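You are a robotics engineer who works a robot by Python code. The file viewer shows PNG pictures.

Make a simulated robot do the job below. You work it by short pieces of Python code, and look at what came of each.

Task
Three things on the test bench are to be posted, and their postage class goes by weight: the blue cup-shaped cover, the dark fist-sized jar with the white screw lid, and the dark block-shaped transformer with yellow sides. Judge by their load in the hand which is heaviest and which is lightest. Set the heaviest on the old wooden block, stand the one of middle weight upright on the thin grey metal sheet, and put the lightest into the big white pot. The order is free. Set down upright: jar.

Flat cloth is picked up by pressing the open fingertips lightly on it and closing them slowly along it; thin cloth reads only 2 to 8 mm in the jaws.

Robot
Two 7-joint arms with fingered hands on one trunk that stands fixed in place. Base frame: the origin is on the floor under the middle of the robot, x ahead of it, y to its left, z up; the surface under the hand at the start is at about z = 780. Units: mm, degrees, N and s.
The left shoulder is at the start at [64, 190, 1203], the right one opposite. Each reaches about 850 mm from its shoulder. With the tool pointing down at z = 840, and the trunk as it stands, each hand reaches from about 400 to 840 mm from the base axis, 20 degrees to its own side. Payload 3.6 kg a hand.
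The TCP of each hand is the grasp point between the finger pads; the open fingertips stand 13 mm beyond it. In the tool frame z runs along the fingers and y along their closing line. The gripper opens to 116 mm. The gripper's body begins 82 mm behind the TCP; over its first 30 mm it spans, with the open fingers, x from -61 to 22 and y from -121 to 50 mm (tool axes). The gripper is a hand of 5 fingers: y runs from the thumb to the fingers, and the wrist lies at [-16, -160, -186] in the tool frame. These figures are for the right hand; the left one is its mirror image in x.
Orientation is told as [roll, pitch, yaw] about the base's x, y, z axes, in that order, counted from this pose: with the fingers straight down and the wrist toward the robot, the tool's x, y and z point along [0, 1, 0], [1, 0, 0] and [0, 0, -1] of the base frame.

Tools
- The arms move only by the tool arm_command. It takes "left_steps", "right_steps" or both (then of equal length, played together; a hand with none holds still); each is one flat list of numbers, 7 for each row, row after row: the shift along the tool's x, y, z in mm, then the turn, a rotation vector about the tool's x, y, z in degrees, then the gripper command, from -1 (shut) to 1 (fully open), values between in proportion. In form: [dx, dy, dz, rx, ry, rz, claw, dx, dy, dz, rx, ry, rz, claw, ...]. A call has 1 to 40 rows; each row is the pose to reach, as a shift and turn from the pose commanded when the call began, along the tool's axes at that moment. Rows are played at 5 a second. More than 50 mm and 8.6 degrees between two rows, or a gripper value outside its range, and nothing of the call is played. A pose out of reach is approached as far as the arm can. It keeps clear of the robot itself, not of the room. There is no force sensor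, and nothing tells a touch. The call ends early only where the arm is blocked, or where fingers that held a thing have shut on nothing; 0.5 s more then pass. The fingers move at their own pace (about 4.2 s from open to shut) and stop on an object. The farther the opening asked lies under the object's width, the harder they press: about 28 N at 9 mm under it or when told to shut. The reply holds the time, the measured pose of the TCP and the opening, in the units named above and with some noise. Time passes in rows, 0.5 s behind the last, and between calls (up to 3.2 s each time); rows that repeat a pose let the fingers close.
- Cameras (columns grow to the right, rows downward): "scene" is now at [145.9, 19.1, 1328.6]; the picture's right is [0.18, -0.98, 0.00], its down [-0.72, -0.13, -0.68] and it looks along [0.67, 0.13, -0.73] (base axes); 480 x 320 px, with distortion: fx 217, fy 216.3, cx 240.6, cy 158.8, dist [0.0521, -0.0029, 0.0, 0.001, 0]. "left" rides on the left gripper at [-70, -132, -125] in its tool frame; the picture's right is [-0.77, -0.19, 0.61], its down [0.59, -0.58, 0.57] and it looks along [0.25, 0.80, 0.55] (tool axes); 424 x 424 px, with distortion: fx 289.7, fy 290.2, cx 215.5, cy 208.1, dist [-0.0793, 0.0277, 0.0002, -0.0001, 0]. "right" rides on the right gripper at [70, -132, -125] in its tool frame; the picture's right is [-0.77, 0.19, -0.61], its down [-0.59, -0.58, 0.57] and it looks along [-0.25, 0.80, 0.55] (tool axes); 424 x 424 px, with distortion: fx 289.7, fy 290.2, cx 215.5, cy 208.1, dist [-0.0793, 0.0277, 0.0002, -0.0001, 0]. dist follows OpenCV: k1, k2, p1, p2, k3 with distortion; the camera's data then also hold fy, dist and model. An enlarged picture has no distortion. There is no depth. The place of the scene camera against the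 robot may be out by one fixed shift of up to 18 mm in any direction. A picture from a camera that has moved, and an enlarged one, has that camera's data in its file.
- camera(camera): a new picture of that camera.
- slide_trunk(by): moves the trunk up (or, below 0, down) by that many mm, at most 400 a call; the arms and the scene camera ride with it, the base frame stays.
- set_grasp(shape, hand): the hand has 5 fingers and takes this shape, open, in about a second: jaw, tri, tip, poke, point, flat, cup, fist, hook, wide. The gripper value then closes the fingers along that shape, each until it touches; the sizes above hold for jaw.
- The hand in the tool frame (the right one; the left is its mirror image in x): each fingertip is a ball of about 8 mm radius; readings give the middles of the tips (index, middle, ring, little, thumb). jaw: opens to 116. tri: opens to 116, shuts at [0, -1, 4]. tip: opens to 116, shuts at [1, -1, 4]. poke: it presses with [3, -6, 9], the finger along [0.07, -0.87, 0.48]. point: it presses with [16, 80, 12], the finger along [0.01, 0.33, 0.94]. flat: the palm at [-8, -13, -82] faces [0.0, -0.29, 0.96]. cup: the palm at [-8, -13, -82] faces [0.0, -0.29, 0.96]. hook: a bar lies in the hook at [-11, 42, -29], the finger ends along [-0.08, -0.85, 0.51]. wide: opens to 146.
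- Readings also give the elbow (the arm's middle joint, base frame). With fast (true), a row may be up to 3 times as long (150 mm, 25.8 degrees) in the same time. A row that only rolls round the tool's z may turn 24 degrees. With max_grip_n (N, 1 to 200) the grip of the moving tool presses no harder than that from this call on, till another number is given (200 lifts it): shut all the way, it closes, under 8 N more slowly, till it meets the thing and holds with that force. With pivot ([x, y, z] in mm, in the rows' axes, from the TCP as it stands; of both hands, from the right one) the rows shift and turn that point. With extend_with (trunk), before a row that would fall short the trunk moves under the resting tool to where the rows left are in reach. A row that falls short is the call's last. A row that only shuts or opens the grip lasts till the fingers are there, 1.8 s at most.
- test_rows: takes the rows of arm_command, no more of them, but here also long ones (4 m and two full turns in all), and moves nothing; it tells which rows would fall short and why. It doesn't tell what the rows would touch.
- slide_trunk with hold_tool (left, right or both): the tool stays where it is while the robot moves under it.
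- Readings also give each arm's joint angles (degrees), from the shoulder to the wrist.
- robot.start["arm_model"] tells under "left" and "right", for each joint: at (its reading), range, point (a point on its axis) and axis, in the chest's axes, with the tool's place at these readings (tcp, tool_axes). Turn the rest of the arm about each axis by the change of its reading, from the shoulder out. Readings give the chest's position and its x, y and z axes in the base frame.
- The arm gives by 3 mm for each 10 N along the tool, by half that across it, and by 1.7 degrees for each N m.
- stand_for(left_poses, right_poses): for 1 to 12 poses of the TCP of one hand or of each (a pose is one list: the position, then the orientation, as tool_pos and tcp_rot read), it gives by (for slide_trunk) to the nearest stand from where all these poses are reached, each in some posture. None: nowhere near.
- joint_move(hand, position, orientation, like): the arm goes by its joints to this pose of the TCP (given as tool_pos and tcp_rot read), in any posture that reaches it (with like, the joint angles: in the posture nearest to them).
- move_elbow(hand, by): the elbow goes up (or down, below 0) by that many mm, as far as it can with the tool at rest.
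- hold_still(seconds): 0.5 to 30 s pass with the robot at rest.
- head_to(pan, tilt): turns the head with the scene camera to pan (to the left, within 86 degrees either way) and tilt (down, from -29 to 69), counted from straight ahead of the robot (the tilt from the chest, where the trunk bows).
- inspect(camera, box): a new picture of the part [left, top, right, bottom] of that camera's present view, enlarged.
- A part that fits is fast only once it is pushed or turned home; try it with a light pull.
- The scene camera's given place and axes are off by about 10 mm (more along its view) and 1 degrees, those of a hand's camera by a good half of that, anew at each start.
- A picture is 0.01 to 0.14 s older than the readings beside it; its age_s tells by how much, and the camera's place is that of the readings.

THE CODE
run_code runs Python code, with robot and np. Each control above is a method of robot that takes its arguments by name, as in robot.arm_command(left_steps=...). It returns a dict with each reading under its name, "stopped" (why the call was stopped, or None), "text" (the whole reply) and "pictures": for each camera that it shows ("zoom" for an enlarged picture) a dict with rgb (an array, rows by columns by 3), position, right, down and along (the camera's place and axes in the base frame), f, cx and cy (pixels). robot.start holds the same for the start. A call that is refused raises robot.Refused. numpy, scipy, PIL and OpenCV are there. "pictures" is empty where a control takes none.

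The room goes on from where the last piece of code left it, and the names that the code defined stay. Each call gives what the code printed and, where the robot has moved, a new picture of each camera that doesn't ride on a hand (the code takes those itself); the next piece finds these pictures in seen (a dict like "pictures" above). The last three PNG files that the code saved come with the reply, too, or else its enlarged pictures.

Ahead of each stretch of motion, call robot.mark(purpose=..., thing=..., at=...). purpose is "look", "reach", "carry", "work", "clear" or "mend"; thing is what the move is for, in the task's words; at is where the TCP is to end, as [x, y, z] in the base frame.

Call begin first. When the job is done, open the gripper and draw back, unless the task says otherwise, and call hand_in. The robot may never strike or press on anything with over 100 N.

Request:
begin()

```text
The code runs in /workdir/runs/start0.
clock: 0.0
left_tool_pos: [499.4, 330.4, 1261.0]
left_tcp_rot: [0.0, 0.2, 0.1]
left_gripper_width: 115.8
left_shape: jaw
left_fingertips: [[-9.1, 67.0, 5.2], [9.6, 66.1, 5.3], [27.9, 65.2, -0.1], [44.3, 65.7, -19.7], [-0.5, -68.3, 4.5]]
left_joint angles: [58.7, 73.1, 6.9, 108.2, 70.1, -107.7, 29.3]
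left_elbow: [225.2, 457.9, 1207.1]
right_tool_pos: [588.4, -146.8, 1274.2]
right_tcp_rot: [0.0, 0.1, -0.1]
right_gripper_width: 116.0
right_shape: jaw
right_fingertips: [[9.7, 66.7, 5.1], [-9.9, 65.6, 4.8], [-27.5, 66.6, -0.6], [-43.7, 65.8, -20.0], [0.2, -66.9, 3.7]]
right_joint angles: [98.0, 63.6, -46.3, 98.2, -110.8, 93.6, -127.9]
right_elbow: [298.6, -372.7, 1307.2]
trunk travel left (down, up): [-390.0, 372.0]
chest position: [26.0, 0.0, 1197.7]
chest axes: [[0.9963, -0.0004, -0.086], [0.0004, 1.0, -0.0001], [0.086, 0.0001, 0.9963]]
head pan, tilt: [10.7, 46.8]
at 0 s; pictures: scene
```

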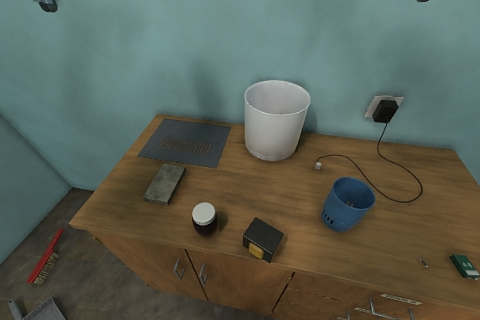

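```python
import json
s=robot.start
for k,v in s.items():
    if k not in('pictures','text'): print(k, v)
p=s['pictures']['scene']
print({k:v for k,v in p.items() if k!='rgb'})
from PIL import Image
Image.fromarray(p['rgb']).resize((1440,960),Image.LANCZOS).save('scene0.png')
```

```text
stopped None
clock 0.0
left_tool_pos [499.4, 330.4, 1261.0]
left_tcp_rot [0.0, 0.2, 0.1]
left_gripper_width 115.8
left_shape jaw
left_fingertips [[-9.1, 67.0, 5.2], [9.6, 66.1, 5.3], [27.9, 65.2, -0.1], [44.3, 65.7, -19.7], [-0.5, -68.3, 4.5]]
left_joint angles [58.7, 73.1, 6.9, 108.2, 70.1, -107.7, 29.3]
left_elbow [225.2, 457.9, 1207.1]
right_tool_pos [588.4, -146.8, 1274.2]
right_tcp_rot [0.0, 0.1, -0.1]
right_gripper_width 116.0
right_shape jaw
right_fingertips [[9.7, 66.7, 5.1], [-9.9, 65.6, 4.8], [-27.5, 66.6, -0.6], [-43.7, 65.8, -20.0], [0.2, -66.9, 3.7]]
right_joint angles [98.0, 63.6, -46.3, 98.2, -110.8, 93.6, -127.9]
right_elbow [298.6, -372.7, 1307.2]
trunk travel left (down, up) [-390.0, 372.0]
chest position [26.0, 0.0, 1197.7]
chest axes [[0.9963, -0.0004, -0.086], [0.0004, 1.0, -0.0001], [0.086, 0.0001, 0.9963]]
head pan, tilt [10.7, 46.8]
arm_model {'left': {'at': [58.69, 73.06, 6.89, 108.25, 70.14, -107.67, 29.31], 'range': [[-66.0, 170.0], [-23.0, 147.0], [-147.0, 147.0], [2.0, 144.0], [-164.0, 164.0], [-115.0, 115.0], [-172.0, 172.0]], 'point': [[19.6, 124.4, 0.1], [36.8, 189.6, 9.4], [81.6, 271.7, 6.2], [198.9, 457.3, 24.5], [240.0, 436.8, 109.6], [290.7, 345.5, 275.2], [334.6, 345.5, 242.0]], 'axis': [[0.0001, -0.9553, -0.2956], [0.5194, -0.2526, 0.8164], [-0.4794, -0.8769, 0.0337], [0.7646, -0.4362, -0.4745], [-0.259, 0.4662, -0.8459], [-0.2954, -0.8721, -0.3901], [-0.7976, 0.0003, 0.6032]], 'slides': [False, False, False, False, False, False, False], 'tcp': [466.1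, 329.2, 103.2], 'tool_axes': [[0.0001, 1.0, -0.0004], [0.9963, -0.0001, 0.0854], [0.0854, -0.0004, -0.9963]]}, 'right': {'at': [98.04, 63.63, -46.27, 98.2, -110.75, 93.59, -127.92], 'range': [[-66.0, 170.0], [-23.0, 147.0], [-147.0, 147.0], [2.0, 144.0], [-164.0, 164.0], [-115.0, 115.0], [-172.0, 172.0]], 'point': [[19.6, -124.7, 0.1], [39.5, -186.0, 22.0], [103.3, -248.1, 50.7], [264.6, -372.7, 134.4], [315.6, -316.4, 194.2], [378.3, -162.3, 297.5], [422.1, -162.2, 264.3]], 'axis': [[-0.0001, -0.9554, 0.2954], [0.1402, -0.2925, -0.9459], [0.6823, -0.6638, 0.3064], [-0.5973, -0.2644, 0.7572], [0.32, 0.7871, 0.5273], [-0.4761, 0.6148, -0.6288], [0.7975, 0.0005, -0.6034]], 'slides': [False, False, False, False, False, False, False], 'tcp': [553.7, -145.9, 125.5], 'tool_axes': [[-0.0002, 1.0, 0.0005], [0.9964, 0.0002, 0.0852], [0.0852, 0.0005, -0.9964]]}}
{'position': array([ 145.9,   19.1, 1328.6]), 'right': array([ 1.849e-01, -9.828e-01,  1.000e-04]), 'down': array([-0.7161, -0.1347, -0.6849]), 'along': array([ 0.6731,  0.1266, -0.7286]), 'f': 217.0, 'cx': 240.6, 'cy': 158.8, 'fy': 216.3, 'dist': array([ 0.0521, -0.0029,  0.    ,  0.001 ,  0.    ]), 'model': 'radial', 'age_s': 0.044}
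at 0 s; pictures: scene0.png
```

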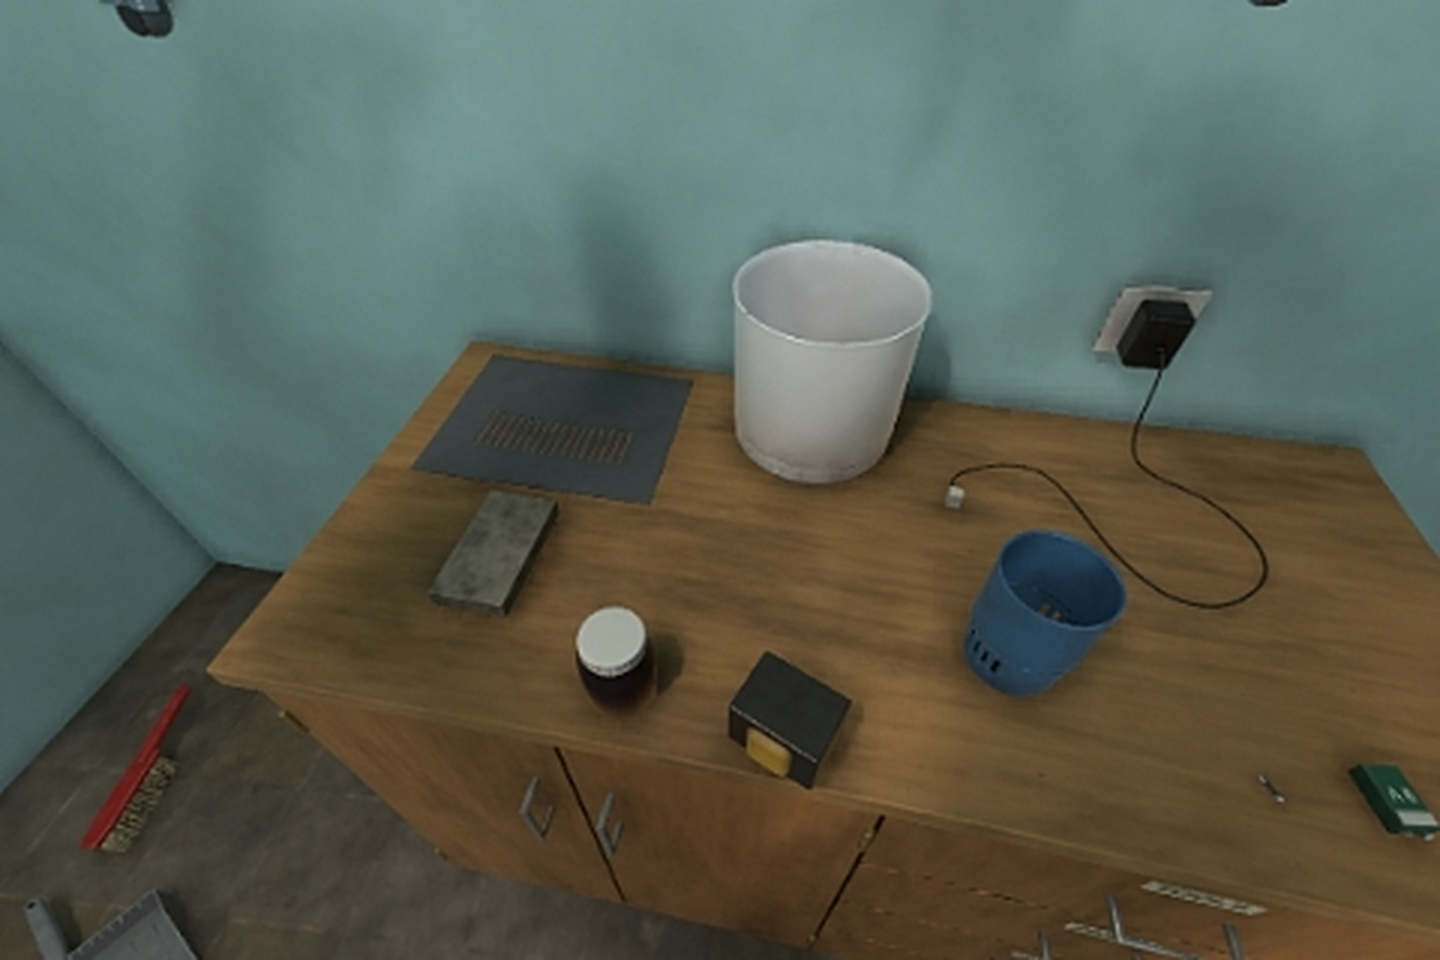

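```python
Z={}
def zoom(name,box,cam='scene'):
    r=robot.inspect(camera=cam,box=box)
    p=r['pictures']['zoom']; Z[name]=p
    im=Image.fromarray(p['rgb']); im.save(name+'.png')
    print(name,p['rgb'].shape,{k:v for k,v in p.items() if k!='rgb'})
    return p
zoom('jar',[175,190,235,250]);zoom('tr',[232,208,292,268]);zoom('cup',[312,168,382,238])
```

```text
jar (320, 480, 3) {'position': array([ 145.9,   19.1, 1328.6]), 'right': array([ 1.849e-01, -9.828e-01,  1.000e-04]), 'down': array([-0.7161, -0.1347, -0.6849]), 'along': array([ 0.6731,  0.1266, -0.7286]), 'f': 1167.4, 'cx': 430.4, 'cy': -167.8, 'age_s': 0.044}
tr (320, 480, 3) {'position': array([ 145.9,   19.1, 1328.6]), 'right': array([ 1.849e-01, -9.828e-01,  1.000e-04]), 'down': array([-0.7161, -0.1347, -0.6849]), 'along': array([ 0.6731,  0.1266, -0.7286]), 'f': 1175.3, 'cx': 124.8, 'cy': -265.9, 'age_s': 0.044}
cup (320, 480, 3) {'position': array([ 145.9,   19.1, 1328.6]), 'right': array([ 1.849e-01, -9.828e-01,  1.000e-04]), 'down': array([-0.7161, -0.1347, -0.6849]), 'along': array([ 0.6731,  0.1266, -0.7286]), 'f': 1000.6, 'cx': -241.2, 'cy': -41.8, 'age_s': 0.044}
at 0 s; pictures: jar.png, tr.png, cup.png
```

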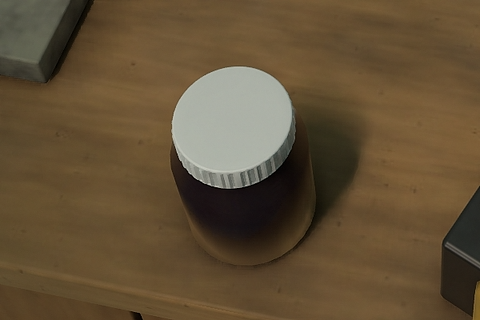

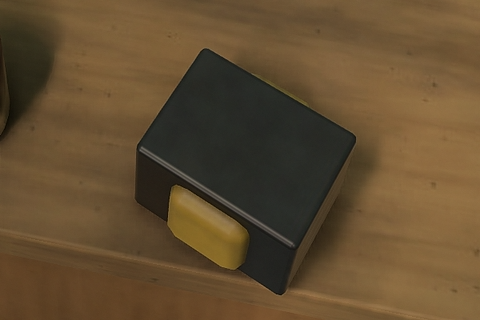

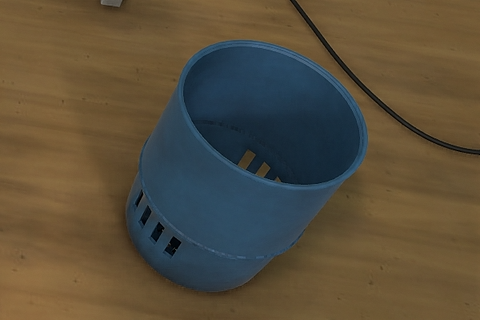

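```python
zoom('block',[130,155,205,210]);zoom('sheet',[130,108,240,178]);zoom('pot',[225,72,330,168])
```

```text
block (320, 480, 3) {'position': array([ 145.9,   19.1, 1328.6]), 'right': array([ 1.849e-01, -9.828e-01,  1.000e-04]), 'down': array([-0.7161, -0.1347, -0.6849]), 'along': array([ 0.6731,  0.1266, -0.7286]), 'f': 1263.4, 'cx': 661.5, 'cy': 22.1, 'age_s': 0.044}
sheet (320, 480, 3) {'position': array([ 145.9,   19.1, 1328.6]), 'right': array([ 1.849e-01, -9.828e-01,  1.000e-04]), 'down': array([-0.7161, -0.1347, -0.6849]), 'along': array([ 0.6731,  0.1266, -0.7286]), 'f': 958.6, 'cx': 482.7, 'cy': 229.7, 'age_s': 0.044}
pot (320, 480, 3) {'position': array([ 145.9,   19.1, 1328.6]), 'right': array([ 1.849e-01, -9.828e-01,  1.000e-04]), 'down': array([-0.7161, -0.1347, -0.6849]), 'along': array([ 0.6731,  0.1266, -0.7286]), 'f': 726.6, 'cx': 117.9, 'cy': 289.1, 'age_s': 0.044}
at 0 s; pictures: block.png, sheet.png, pot.png
```

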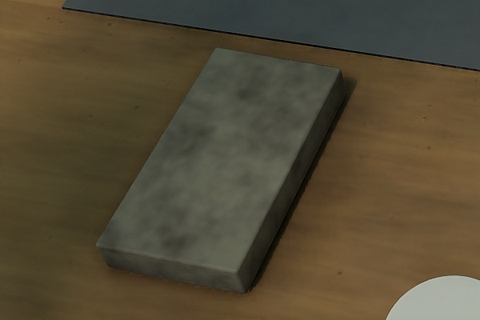

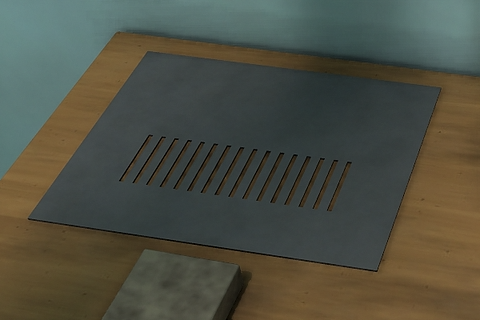

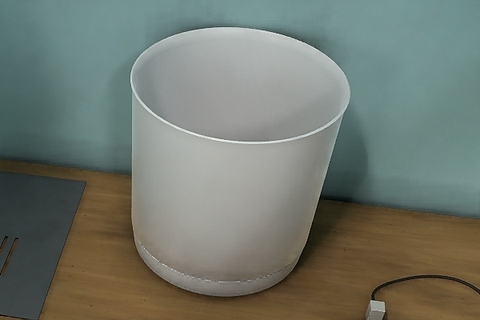

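```python
H={}
def cam(c,name=None,sc=2):
    r=robot.camera(camera=c); p=r['pictures'][c]
    name=name or c
    H[name]=p
    im=Image.fromarray(p['rgb']); im.resize((im.width*sc,im.height*sc),Image.LANCZOS).save(name+'.png')
    print(name,{k:v for k,v in p.items() if k!='rgb'})
    return r
r=cam('left','l0');r=cam('right','r0')
print(r['text'])
```

```text
l0 {'position': array([ 369. ,  261.5, 1386. ]), 'right': array([-0.1859, -0.7699, -0.6105]), 'down': array([-0.5775,  0.5883, -0.566 ]), 'along': array([ 0.7949,  0.2473, -0.554 ]), 'f': 289.7, 'cx': 215.5, 'cy': 208.1, 'fy': 290.2, 'dist': array([-0.0793,  0.0277,  0.0002, -0.0001,  0.    ]), 'model': 'radial', 'age_s': 0.046}
r0 {'position': array([ 456.6,  -77.5, 1400.3]), 'right': array([ 0.1872, -0.7691,  0.6112]), 'down': array([-0.5786, -0.5891, -0.5641]), 'along': array([ 0.7939, -0.248 , -0.5552]), 'f': 289.7, 'cx': 215.5, 'cy': 208.1, 'fy': 290.2, 'dist': array([-0.0793,  0.0277,  0.0002, -0.0001,  0.    ]), 'model': 'radial', 'age_s': 0.033}
taken
at 0 s; pictures: l0.png, r0.png
```

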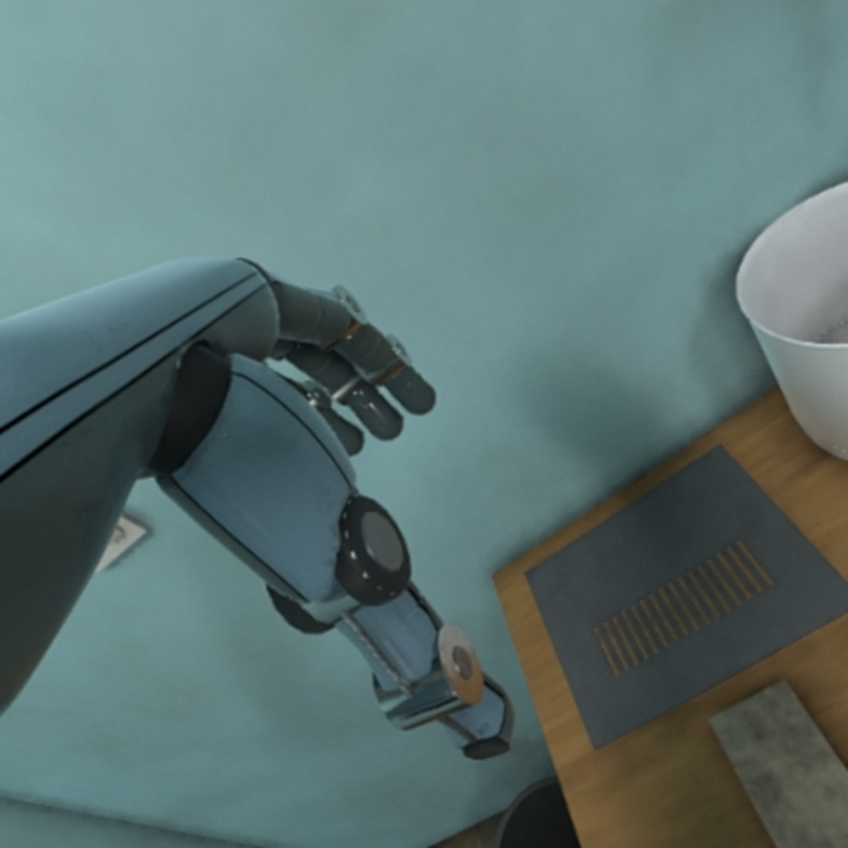

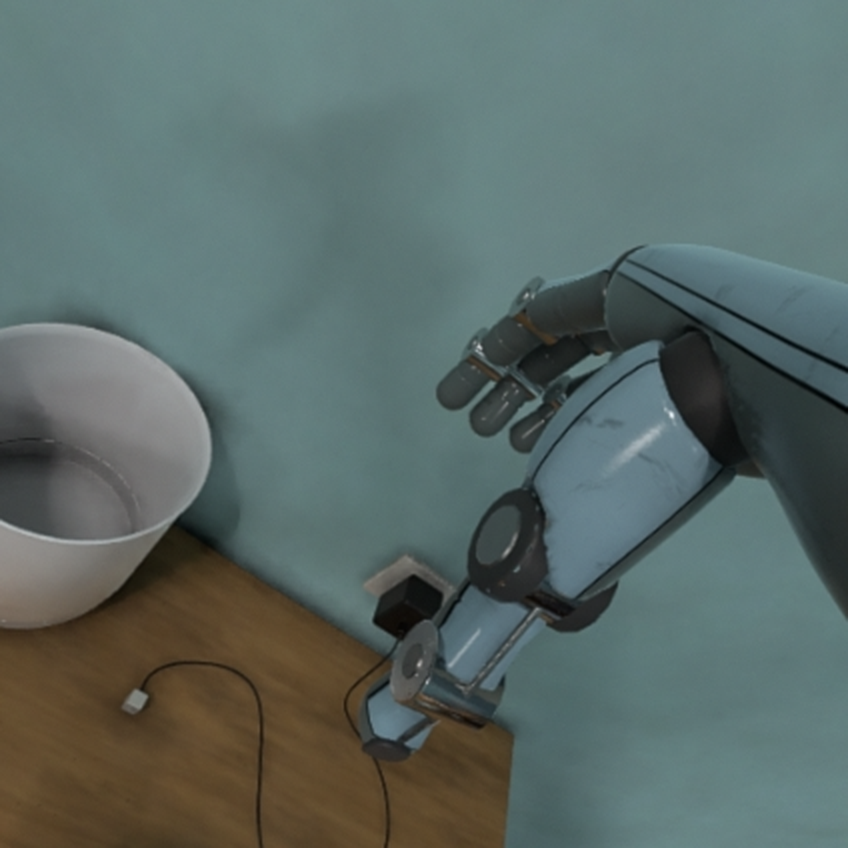

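```python
import cv2
from scipy.spatial.transform import Rotation as Rot
from scipy.optimize import least_squares
np.set_printoptions(precision=2,suppress=True,linewidth=160)
def ray(p,u,v):
    if 'dist' in p:
        K=np.array([[p['f'],0,p['cx']],[0,p.get('fy',p['f']),p['cy']],[0,0,1]])
        x,y=cv2.undistortPoints(np.array([[[u,v]]],float),K,np.array(p['dist'],float))[0,0]
    else: x=(u-p['cx'])/p['f'];y=(v-p['cy'])/p['f']
    d=x*np.array(p['right'])+y*np.array(p['down'])+np.array(p['along'])
    return np.array(p['position'],float),d/np.linalg.norm(d)
def onz(p,u,v,z):
    o,d=ray(p,u,v);return o+d*(z-o[2])/d[2]
def proj(p,P):
    P=np.atleast_2d(P)-p['position']
    c=np.stack([P@p['right'],P@p['down'],P@p['along']],1)
    if 'dist' in p:
        K=np.array([[p['f'],0,p['cx']],[0,p.get('fy',p['f']),p['cy']],[0,0,1]])
        return cv2.projectPoints(c,np.zeros(3),np.zeros(3),K,np.array(p['dist'],float))[0][:,0]
    return np.stack([p['f']*c[:,0]/c[:,2]+p['cx'],p['f']*c[:,1]/c[:,2]+p['cy']],1)
def tri(rays):
    A=np.zeros((3,3));b=np.zeros(3)
    for o,d in rays:
        M=np.eye(3)-np.outer(d,d);A+=M;b+=M@o
    X=np.linalg.solve(A,b)
    return X,[round(np.linalg.norm(np.cross(X-o,d)),1) for o,d in rays]
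S0=robot.start['pictures']['scene']
for a,b in [((147,52),(526,573)),((441,88),(721,446)),((28,218),(595,749))]:
    print(tri([ray(Z['sheet'],*a),ray(H['l0'],b[0]/2-.25,b[1]/2-.25)]), onz(Z['sheet'],*a,781))
print(onz(Z['sheet'],377,270,781))
for a,b in [((216,48),(710,719)),((340,69),(784,679))]:
    print(tri([ray(Z['block'],*a),ray(H['l0'],b[0]/2-.25,b[1]/2-.25)]))
print(tri([ray(S0,955/3-.33,496/3-.33),ray(H['r0'],135/2,700/2)]))
r=robot.camera(camera='scene');print({k:v for k,v in r.items() if k!='pictures'})
r=robot.test_rows(left_steps=[0,0,10,0,0,0,1]);print({k:v for k,v in r.items() if k!='pictures'})
print([m for m in dir(robot) if not m.startswith('_')])
```

```text
(array([826.5 , 473.44, 776.72]), [np.float64(0.8), np.float64(0.8)]) [820.39 470.29 781.  ]
(array([823.53, 184.49, 778.37]), [np.float64(1.2), np.float64(1.2)]) [818.8 184.3 781. ]
(array([596.92, 471.33, 781.17]), [np.float64(0.7), np.float64(0.7)]) [597.59 471.01 781.  ]
[596.04 184.89 781.  ]
(array([565.05, 351.99, 803.42]), [np.float64(0.4), np.float64(0.4)])
(array([565.9 , 279.34, 800.47]), [np.float64(0.2), np.float64(0.2)])
(array([ 671.59, -148.87,  780.19]), [np.float64(3.0), np.float64(3.0)])
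{'stopped': None, 'text': 'taken', 'taken': ''}
{'stopped': None, 'text': 'every row is in reach\nleft fingertips at the last pose, as now bent (base frame): [[565.0, 320.0, 1245.0], [565.0, 339.0, 1245.0], [565.0, 357.0, 1250.0], [565.0, 373.0, 1270.0], [432.0, 329.0, 1246.0]]', 'every row is in reach': '', 'left fingertips at the last pose, as now bent (base frame)': [[565.0, 320.0, 1245.0], [565.0, 339.0, 1245.0], [565.0, 357.0, 1250.0], [565.0, 373.0, 1270.0], [432.0, 329.0, 1246.0]]}
['Refused', 'start']
at 0 s; pictures: scene
```

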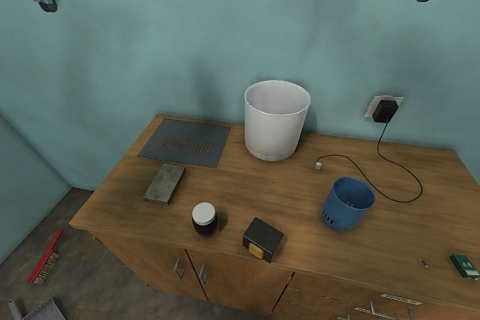

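```python
import time
t=time.time()
for c in ('left','right'):
    A=[]
    for i in range(8):
        p=robot.camera(camera=c)['pictures'][c]
        A.append(np.r_[p['position'],np.array(p['along'])*1000,np.array(p['right'])*1000,p['age_s']])
    A=np.array(A);print(A);print(A.std(0))
print(time.time()-t)
```

```text
[[ 369.    261.5  1386.    794.9   247.3  -554.   -185.9  -769.9  -610.5     0.05]
 [ 369.    261.5  1386.    794.9   247.3  -554.   -185.9  -769.9  -610.5     0.05]
 [ 369.    261.5  1386.    794.9   247.3  -554.   -185.9  -769.9  -610.5     0.05]
 [ 369.    261.5  1386.    794.9   247.3  -554.   -185.9  -769.9  -610.5     0.05]
 [ 369.    261.5  1386.    794.9   247.3  -554.   -185.9  -769.9  -610.5     0.05]
 [ 369.    261.5  1386.    794.9   247.3  -554.   -185.9  -769.9  -610.5     0.05]
 [ 369.    261.5  1386.    794.9   247.3  -554.   -185.9  -769.9  -610.5     0.05]
 [ 369.    261.5  1386.    794.9   247.3  -554.   -185.9  -769.9  -610.5     0.05]]
[0. 0. 0. 0. 0. 0. 0. 0. 0. 0.]
[[ 456.6   -77.5  1400.3   793.9  -248.   -555.2   187.2  -769.1   611.2     0.03]
 [ 456.6   -77.5  1400.3   793.9  -248.   -555.2   187.2  -769.1   611.2     0.03]
 [ 456.6   -77.5  1400.3   793.9  -248.   -555.2   187.2  -769.1   611.2     0.03]
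 [ 456.6   -77.5  1400.3   793.9  -248.   -555.2   187.2  -769.1   611.2     0.03]
 [ 456.6   -77.5  1400.3   793.9  -248.   -555.2   187.2  -769.1   611.2     0.03]
 [ 456.6   -77.5  1400.3   793.9  -248.   -555.2   187.2  -769.1   611.2     0.03]
 [ 456.6   -77.5  1400.3   793.9  -248.   -555.2   187.2  -769.1   611.2     0.03]
 [ 456.6   -77.5  1400.3   793.9  -248.   -555.2   187.2  -769.1   611.2     0.03]]
[0. 0. 0. 0. 0. 0. 0. 0. 0. 0.]
9.156820297241211
at 0 s; pictures: none, as the robot has not moved
```

```python
def big(name,sc=3):
    im=Image.fromarray(Z[name]['rgb']); im.resize((im.width*sc,im.height*sc),Image.LANCZOS).save(name+'_b.png')
for n in('jar','tr','cup'): big(n)
```

```text
at 0 s; pictures: jar_b.png, tr_b.png, cup_b.png
```

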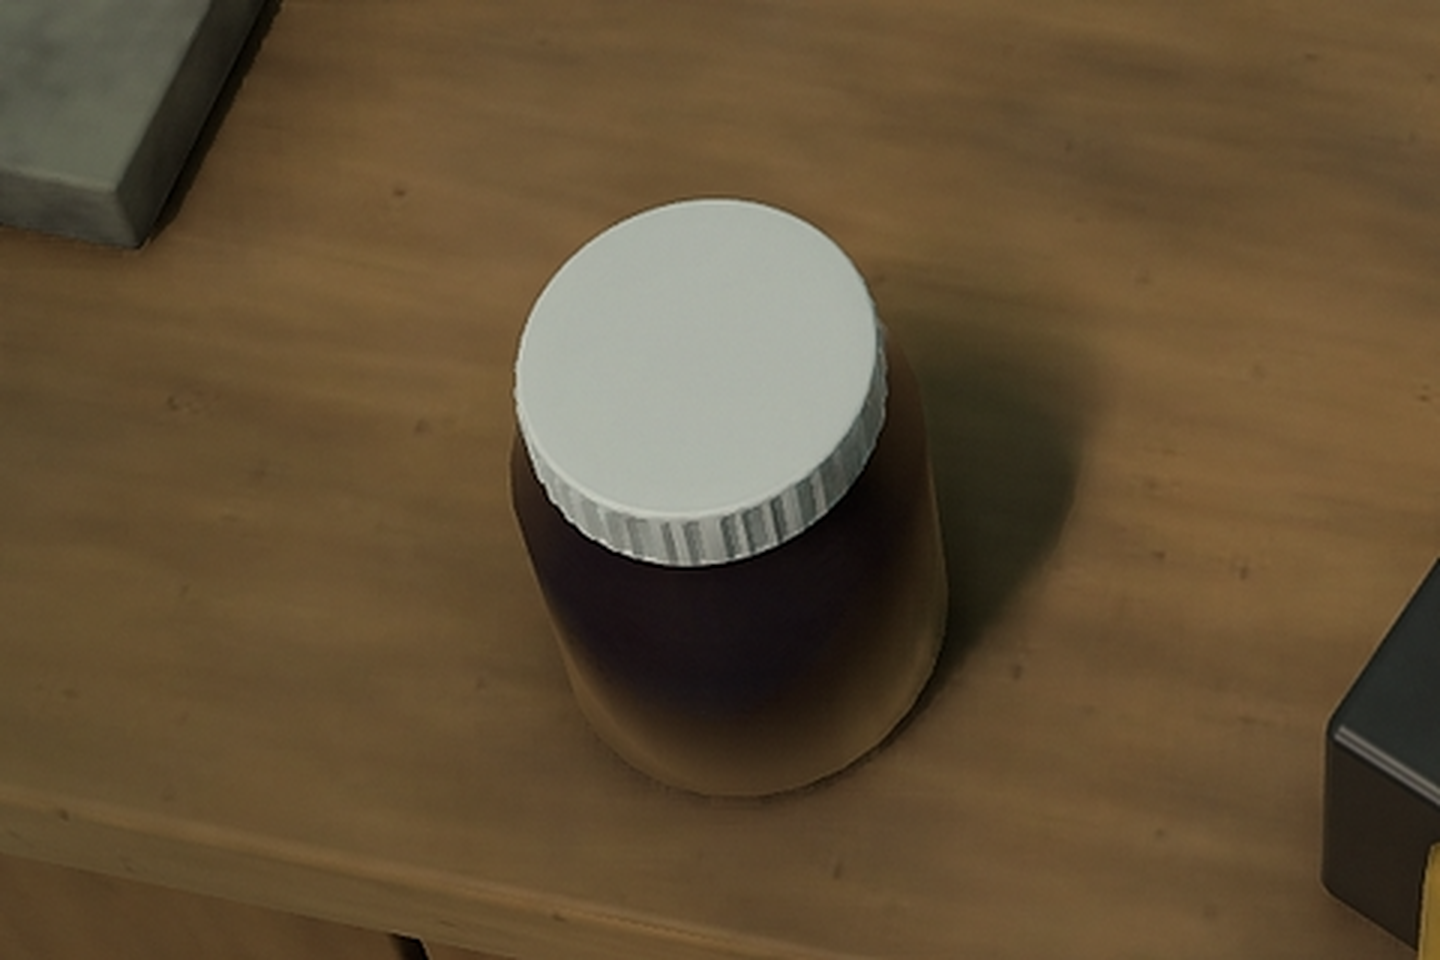

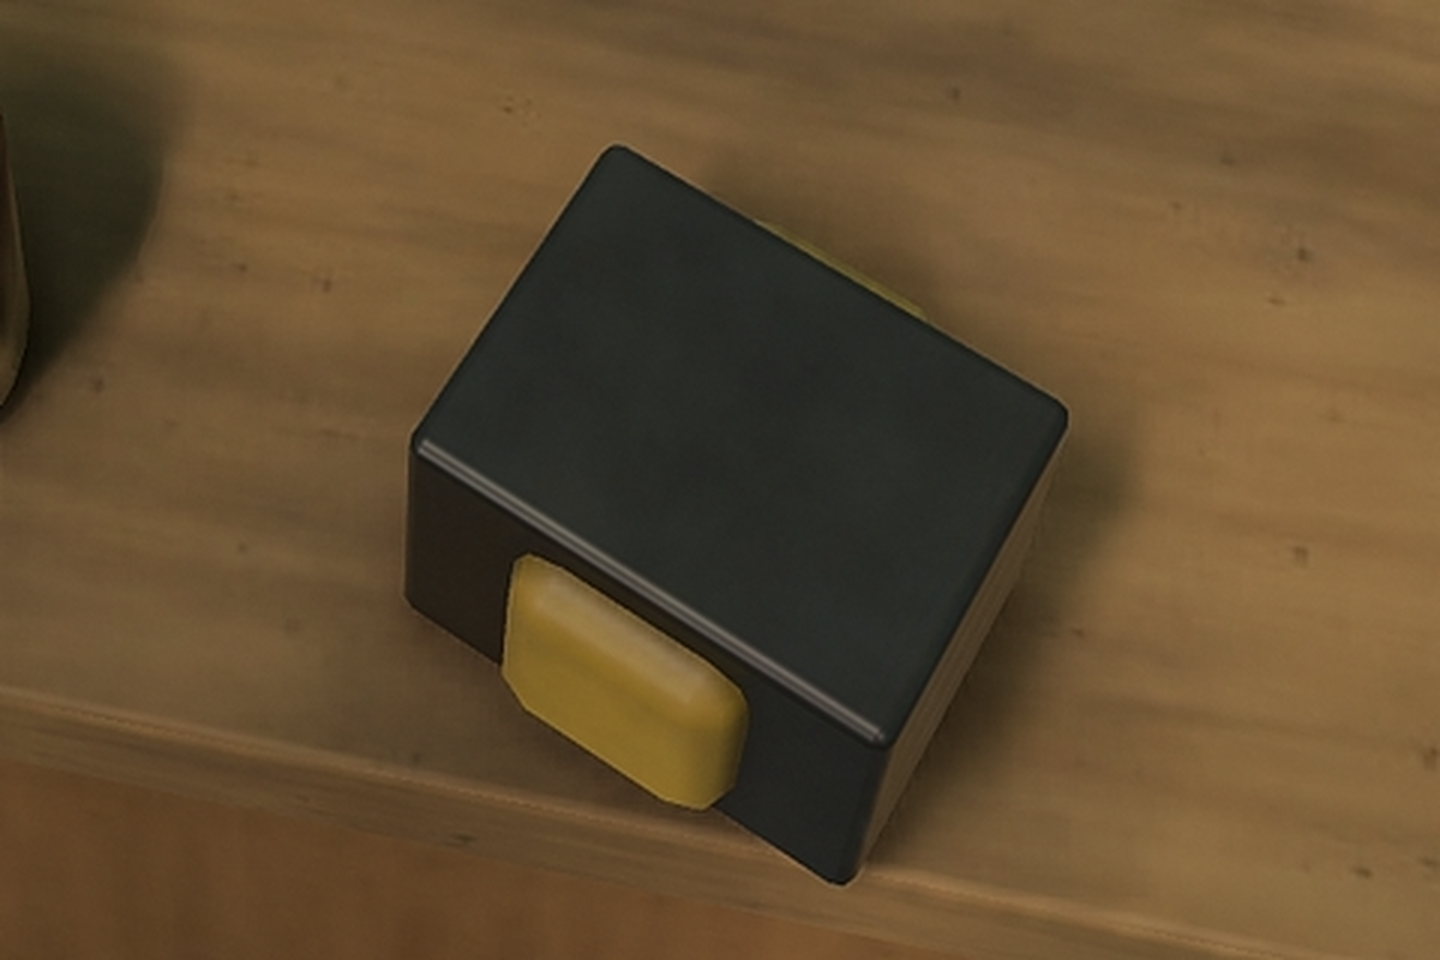

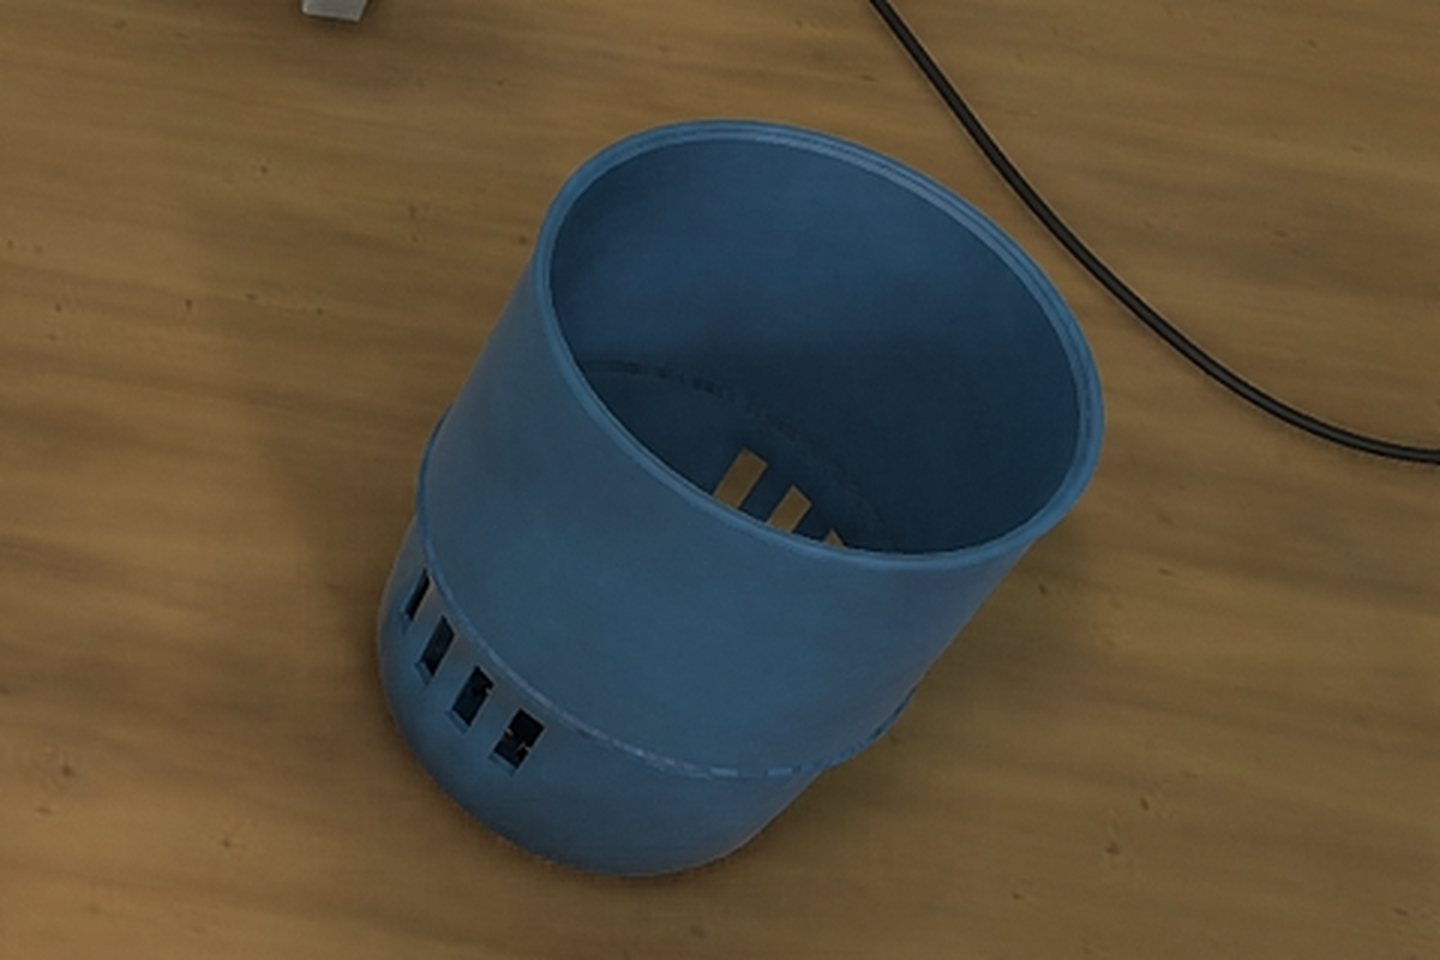

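```python
def b3(pts,sc=3): return [((u+.5)/sc-.5,(v+.5)/sc-.5) for u,v in pts]
def circ(p,pts,z):
    P=np.array([onz(p,u,v,z)[:2] for u,v in pts])
    f=least_squares(lambda c:np.linalg.norm(P-c[:2],axis=1)-c[2],[*P.mean(0),40])
    return f.x,round(np.abs(f.fun).max(),2)
ZT=780
lid=b3([(720,199),(600,238),(535,320),(517,385),(545,460),(610,505),(680,515),(780,487),(850,415),(877,330),(850,255),(790,212)])
jb=b3([(600,738),(660,782),(740,798),(820,782),(890,735),(935,665)])
print('jar base',circ(Z['jar'],jb,ZT+3))
for z in(850,860,870,880,890):print(z,circ(Z['jar'],lid,z))
rim=b3([(720,119),(610,146),(548,215),(534,280),(560,370),(640,470),(760,540),(900,570),(1020,545),(1085,485),(1105,410),(1075,310),(980,205),(850,138)])
cb=b3([(382,680),(420,765),(500,835),(570,866),(640,876),(720,860)])
mid=b3([(425,460),(420,530),(460,630),(540,705),(640,757),(740,777),(840,763),(900,718)])
print('cup base',circ(Z['cup'],cb,ZT+8),circ(Z['cup'],cb,ZT+15))
for z in(820,830,840):print('mid',z,circ(Z['cup'],mid,z))
for z in(880,890,900,910,920):print(z,circ(Z['cup'],rim,z))
top=b3([(612,139),(1074,410),(886,750),(409,443)]);bot=b3([(848,892),(404,603)])
print([onz(Z['tr'],*q,ZT) for q in bot])
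for z in(830,840,850,860):
    T=np.array([onz(Z['tr'],*q,z) for q in top]);print(z,T[:,:2].ravel(),T.mean(0),[round(np.linalg.norm(T[i]-T[i-1]),1) for i in range(4)],[round(np.degrees(np.arctan2(*(T[i]-T[i-1])[[1,0]])),1) for i in range(4)])
print('edge',[onz(Z['tr'],*q,ZT) for q in b3([(0,690),(1430,955)])])
print('block',[onz(Z['block'],*q,802) for q in[(216,48),(340,69),(238,274),(96,245)]],[onz(Z['block'],*q,780) for q in[(247,293),(107,264)]])
prim=[(130,78),(160,42),(225,27),(300,42),(340,70),(350,100),(320,133),(260,143),(200,136),(150,112)]
pb=[(138,255),(165,282),(220,297),(270,288),(298,262)]
print('pot base',circ(Z['pot'],pb,783))
for z in(960,970,980,990,1000):print(z,circ(Z['pot'],prim,z),circ(H['r0'],b3([(0,328),(60,324),(140,350),(195,400),(212,455),(185,510),(130,537),(70,543),(0,524)],2),z),circ(H['l0'],b3([(846,181),(790,205),(750,245),(736,285),(755,325),(800,342),(846,347)],2),z))
```

```text
jar base (array([386.38, 153.91,  31.37]), np.float64(0.11))
850 (array([395.48, 158.25,  26.97]), np.float64(0.67))
860 (array([390.27, 155.34,  26.41]), np.float64(0.66))
870 (array([385.05, 152.43,  25.85]), np.float64(0.65))
880 (array([379.84, 149.52,  25.28]), np.float64(0.63))
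890 (array([374.62, 146.62,  24.72]), np.float64(0.62))
cup base (array([ 476.4 , -179.6 ,   38.52]), np.float64(0.33)) (array([ 472.12, -177.03,   38.02]), np.float64(0.32))
mid 820 (array([ 490.01, -187.81,   46.61]), np.float64(0.86))
mid 830 (array([ 483.24, -183.75,   45.69]), np.float64(0.84))
mid 840 (array([ 476.47, -179.68,   44.78]), np.float64(0.82))
880 (array([ 501.24, -194.78,   48.59]), np.float64(1.02))
890 (array([ 493.32, -190.01,   47.51]), np.float64(1.0))
900 (array([ 485.4 , -185.24,   46.43]), np.float64(0.97))
910 (array([ 477.48, -180.47,   45.34]), np.float64(0.95))
920 (array([ 469.56, -175.71,   44.26]), np.float64(0.93))
[array([330.17, -17.06, 780.  ]), array([359.93,  54.83, 780.  ])]
830 [417.27  32.74 386.48 -40.04 332.81 -17.15 363.51  55.04] [375.02   7.65 830.  ] [np.float64(58.2), np.float64(79.0), np.float64(58.4), np.float64(78.4)] [np.float64(-22.5), np.float64(-112.9), np.float64(156.9), np.float64(67.0)]
840 [411.83  32.47 381.66 -38.86 329.06 -16.42 359.14  54.32] [370.42   7.88 840.  ] [np.float64(57.0), np.float64(77.4), np.float64(57.2), np.float64(76.9)] [np.float64(-22.5), np.float64(-112.9), np.float64(156.9), np.float64(67.0)]
850 [406.38  32.19 376.83 -37.67 325.31 -15.69 354.78  53.6 ] [365.83   8.11 850.  ] [np.float64(55.9), np.float64(75.9), np.float64(56.0), np.float64(75.3)] [np.float64(-22.5), np.float64(-112.9), np.float64(156.9), np.float64(67.0)]
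860 [400.94  31.92 372.01 -36.48 321.56 -14.97 350.41  52.88] [361.23   8.34 860.  ] [np.float64(54.7), np.float64(74.3), np.float64(54.8), np.float64(73.7)] [np.float64(-22.5), np.float64(-112.9), np.float64(156.9), np.float64(67.0)]
edge [array([335.42, 113.16, 780.  ]), array([ 337.16, -101.15,  780.  ])]
block [array([566.53, 352.64, 802.  ]), array([564.54, 278.68, 802.  ]), array([430.96, 280.32, 802.  ]), array([433.54, 355.55, 802.  ])] [array([433.45, 282.38, 780.  ]), array([436.12, 358.65, 780.  ])]
pot base (array([750.28,  21.65,  93.06]), np.float64(0.36))
960 (array([777.23,  20.02, 103.23]), np.float64(2.91)) (array([771.72,  24.87, 108.14]), np.float64(2.06)) (array([776.96,  -0.22, 109.89]), np.float64(3.36))
970 (array([760.1 ,  19.99, 100.43]), np.float64(2.83)) (array([764.56,  22.55, 105.68]), np.float64(2.01)) (array([767.39,   5.93, 107.31]), np.float64(3.28))
980 (array([742.98,  19.97,  97.63]), np.float64(2.75)) (array([757.4 ,  20.22, 103.23]), np.float64(1.96)) (array([757.81,  12.07, 104.73]), np.float64(3.2))
990 (array([725.85,  19.94,  94.83]), np.float64(2.67)) (array([750.25,  17.9 , 100.77]), np.float64(1.92)) (array([748.23,  18.21, 102.15]), np.float64(3.12))
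1000 (array([708.72,  19.92,  92.03]), np.float64(2.59)) (array([743.09,  15.57,  98.32]), np.float64(1.87)) (array([738.66,  24.36,  99.57]), np.float64(3.05))
at 0 s; pictures: none, as the robot has not moved
```

```python
from scipy.spatial.transform import Slerp
from scipy.interpolate import PchipInterpolator
R0=np.array([[0,1,0],[1,0,0],[0,0,-1]],float).T
def RM(rpy): return Rot.from_euler('xyz',rpy,degrees=True).as_matrix()@R0
def RPY(R): return Rot.from_matrix(R@R0.T).as_euler('xyz',degrees=True)
CMD={h:[np.array(robot.start[h+'_tool_pos'],float),RM([0,0,0]),1.0] for h in('left','right')}
LOG=[robot.start]
def fk(h,r):
    m=robot.start['arm_model'][h];q=np.array(r[h+'_joint angles'])-m['at']
    R=np.eye(3);t=np.zeros(3)
    for a,p,d in zip(m['axis'],m['point'],q):
        a=np.array(a)/np.linalg.norm(a);Ri=Rot.from_rotvec(a*np.radians(d)).as_matrix();ti=p-Ri@p
        t=R@ti+t;R=R@Ri
    C=np.array(r['chest axes']).T
    return C@(R@m['tcp']+t)+r['chest position'],C@R@np.array(m['tool_axes']).T
def path(h,wps,v=38,w=6.5,nmin=3,start=None):
    # wps: list of (pos,rpy,grip); smooth curve through them, eased at both ends
    p0,Rc,g0=start or CMD[h]
    X=[np.r_[p0,RPY(Rc),g0]]+[np.r_[p,o,g] for p,o,g in wps];X=np.array(X,float)
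    d=[max(np.linalg.norm(b[:3]-a[:3])/v,np.linalg.norm(b[3:6]-a[3:6])/w,.2) for a,b in zip(X,X[1:])]
    s=np.r_[0,np.cumsum(d)];f=PchipInterpolator(s,X)
    n=max(nmin,int(np.ceil(s[-1]))+2)
    while True:
        vel=np.minimum(1,np.minimum(np.arange(1,n+1),np.arange(n,0,-1))/3.0);u=np.cumsum(vel)/vel.sum()*s[-1]
        Y=f(np.r_[0,u]);Rs=[RM(y[3:6]) for y in Y]
        if np.linalg.norm(np.diff(Y[:,:3],axis=0),axis=1).max()<min(49,v*1.25) and max(np.degrees(Rot.from_matrix(a.T@b).magnitude()) for a,b in zip(Rs,Rs[1:]))<min(8.4,w*1.25):break
        n+=1
    return [(y[:3],R,float(np.clip(y[6],-1,1))) for y,R in zip(Y[1:],Rs[1:])]
def rows(h,P):
    p0,Rc,_=CMD[h];o=[]
    for p,R,g in P:o+=[*(Rc.T@(p-p0)),*np.degrees(Rot.from_matrix(Rc.T@R).as_rotvec()),g]
    return [float(round(x,3)) for x in o]
def show(r,hs=('left','right')):
    print('t',r.get('clock'),'stopped',r['stopped'],'chest',r['chest position'],r['chest axes'][0])
    for h in hs:
        p=np.array(r[h+'_tool_pos']);R=RM(r[h+'_tcp_rot']);pf,Rf=fk(h,r)
        print(h,p,r[h+'_tcp_rot'],'w',r[h+'_gripper_width'],'| -cmd',p-CMD[h][0],np.degrees(Rot.from_matrix(CMD[h][1].T@R).as_rotvec()),'| -fk',p-pf,np.degrees(Rot.from_matrix(Rf.T@R).as_rotvec()))
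def test(**P):
    r=robot.test_rows(**{h+'_steps':rows(h,p) for h,p in P.items()});print([len(p) for p in P.values()],r['text'])
def go(left=None,right=None,**kw):
    P={h:p for h,p in(('left',left),('right',right)) if p}
    r=robot.arm_command(**{h+'_steps':rows(h,p) for h,p in P.items()},**kw)
    for h,p in P.items():CMD[h]=list(p[-1])
    LOG.append(r);show(r)
    if r['stopped']:print(r['text'])
    return r
def gv(w): return w/58-1
PL=path('left',[([373,8,878],[0,0,-113],1)])
PR=path('right',[([476,-180,955],[0,0,30],1)],nmin=len(PL))
test(left=PL,right=PR)
show(robot.start)
print(robot.stand_for(left_poses=[[373,8,810,0,0,-113],[499,317,832,0,0,0],[386,154,840,0,0,-30],[740,328,842,0,0,10]],right_poses=[[476,-180,890,0,0,30],[750,20,1130,0,0,20],[750,20,900,0,0,20]])['text'])
```

```text
[20, 20] every row is in reach
left fingertips at the last pose, as now bent (base frame): [[339.0, -50.0, 872.0], [356.0, -58.0, 872.0], [373.0, -65.0, 877.0], [387.0, -71.0, 897.0], [399.0, 68.0, 873.0]]
right fingertips at the last pose, as now bent (base frame): [[529.0, -138.0, 951.0], [538.0, -155.0, 951.0], [547.0, -170.0, 956.0], [555.0, -184.0, 976.0], [418.0, -212.0, 952.0]]
t 0.0 stopped None chest [26.0, 0.0, 1197.7] [0.9963, -0.0004, -0.086]
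left [ 499.4  330.4 1261. ] [0.0, 0.2, 0.1] w 115.8 | -cmd [0. 0. 0.] [ 0.2 -0.  -0.1] | -fk [0.05 0.81 0.39] [ 0.16  0.02 -0.03]
right [ 588.4 -146.8 1274.2] [0.0, 0.1, -0.1] w 116.0 | -cmd [0. 0. 0.] [0.1 0.  0.1] | -fk [-0.17 -0.65 -0.38] [0.02 0.01 0.05]
by: 0.0
at 0 s; pictures: scene
```

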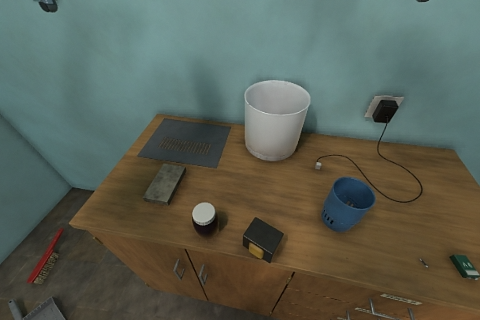

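```python
robot.mark(purpose='reach',thing='the dark block-shaped transformer with yellow sides',at=[369,10,808])
r=go(left=path('left',[([369,10,878],[0,0,-113],1)]))
print(r['text'])
cam('left','l1');zoom('s1',[205,170,325,290]);big('s1')
```

```text
t 4.4 stopped None chest [26.0, -0.2, 1197.7] [0.9963, -0.0001, -0.086]
left [367.4   6.4 877.3] [-0.3, -0.1, -113.0] w 115.8 | -cmd [-1.6 -3.6 -0.7] [-0.1 -0.3  0. ] | -fk [-1.11 -0.94 -0.52] [ 0.12 -0.07 -0.  ]
right [ 588.5 -146.8 1274.1] [0.0, 0.1, -0.1] w 116.0 | -cmd [ 0.1  0.  -0.1] [0.1 0.  0.1] | -fk [ 0.01 -0.86 -1.36] [ 0.12 -0.    0.1 ]
clock: 4.4
left_tool_pos: [367.4, 6.4, 877.3]
left_tcp_rot: [-0.3, -0.1, -113.0]
left_gripper_width: 115.8
left_shape: jaw
left_fingertips: [[-9.1, 67.0, 5.2], [9.6, 66.1, 5.3], [27.9, 65.2, -0.1], [44.3, 65.7, -19.7], [-0.5, -68.3, 4.5]]
left_joint angles: [34.9, 32.3, -27.5, 104.3, 89.5, -89.6, -60.2]
left_elbow: [235.2, 328.5, 979.7]
right_tool_pos: [588.5, -146.8, 1274.1]
right_tcp_rot: [0.0, 0.1, -0.1]
right_gripper_width: 116.0
right_shape: jaw
right_fingertips: [[9.7, 66.7, 5.1], [-9.9, 65.6, 4.8], [-27.5, 66.6, -0.6], [-43.7, 65.8, -20.0], [0.2, -66.9, 3.7]]
right_joint angles: [98.1, 63.6, -46.3, 98.2, -110.8, 93.6, -127.9]
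right_elbow: [302.1, -370.0, 1309.0]
left joints allow a turn about the tool's z of: [160.0, -100.0]
trunk travel left (down, up): [-390.0, 372.0]
chest position: [26.0, -0.2, 1197.7]
chest axes: [[0.9963, -0.0001, -0.086], [0.0001, 1.0, 0.0001], [0.086, -0.0001, 0.9963]]
head pan, tilt: [10.7, 46.8]
l1 {'position': array([ 357.9,  156.9, 1002.2]), 'right': array([-0.64,  0.47, -0.61]), 'down': array([ 0.77,  0.3 , -0.57]), 'along': array([-0.09, -0.83, -0.55]), 'f': 289.7, 'cx': 215.5, 'cy': 208.1, 'fy': 290.2, 'dist': array([-0.08,  0.03,  0.  , -0.  ,  0.  ]), 'model': 'radial', 'age_s': 0.036}
s1 (320, 480, 3) {'position': array([ 146. ,   18.9, 1328.6]), 'right': array([ 0.19, -0.98, -0.  ]), 'down': array([-0.72, -0.13, -0.68]), 'along': array([ 0.67,  0.13, -0.73]), 'f': 588.0, 'cx': 174.7, 'cy': -30.2, 'age_s': 0.048}
at 5 s; pictures: scene, l1.png, s1.png, s1_b.png
```

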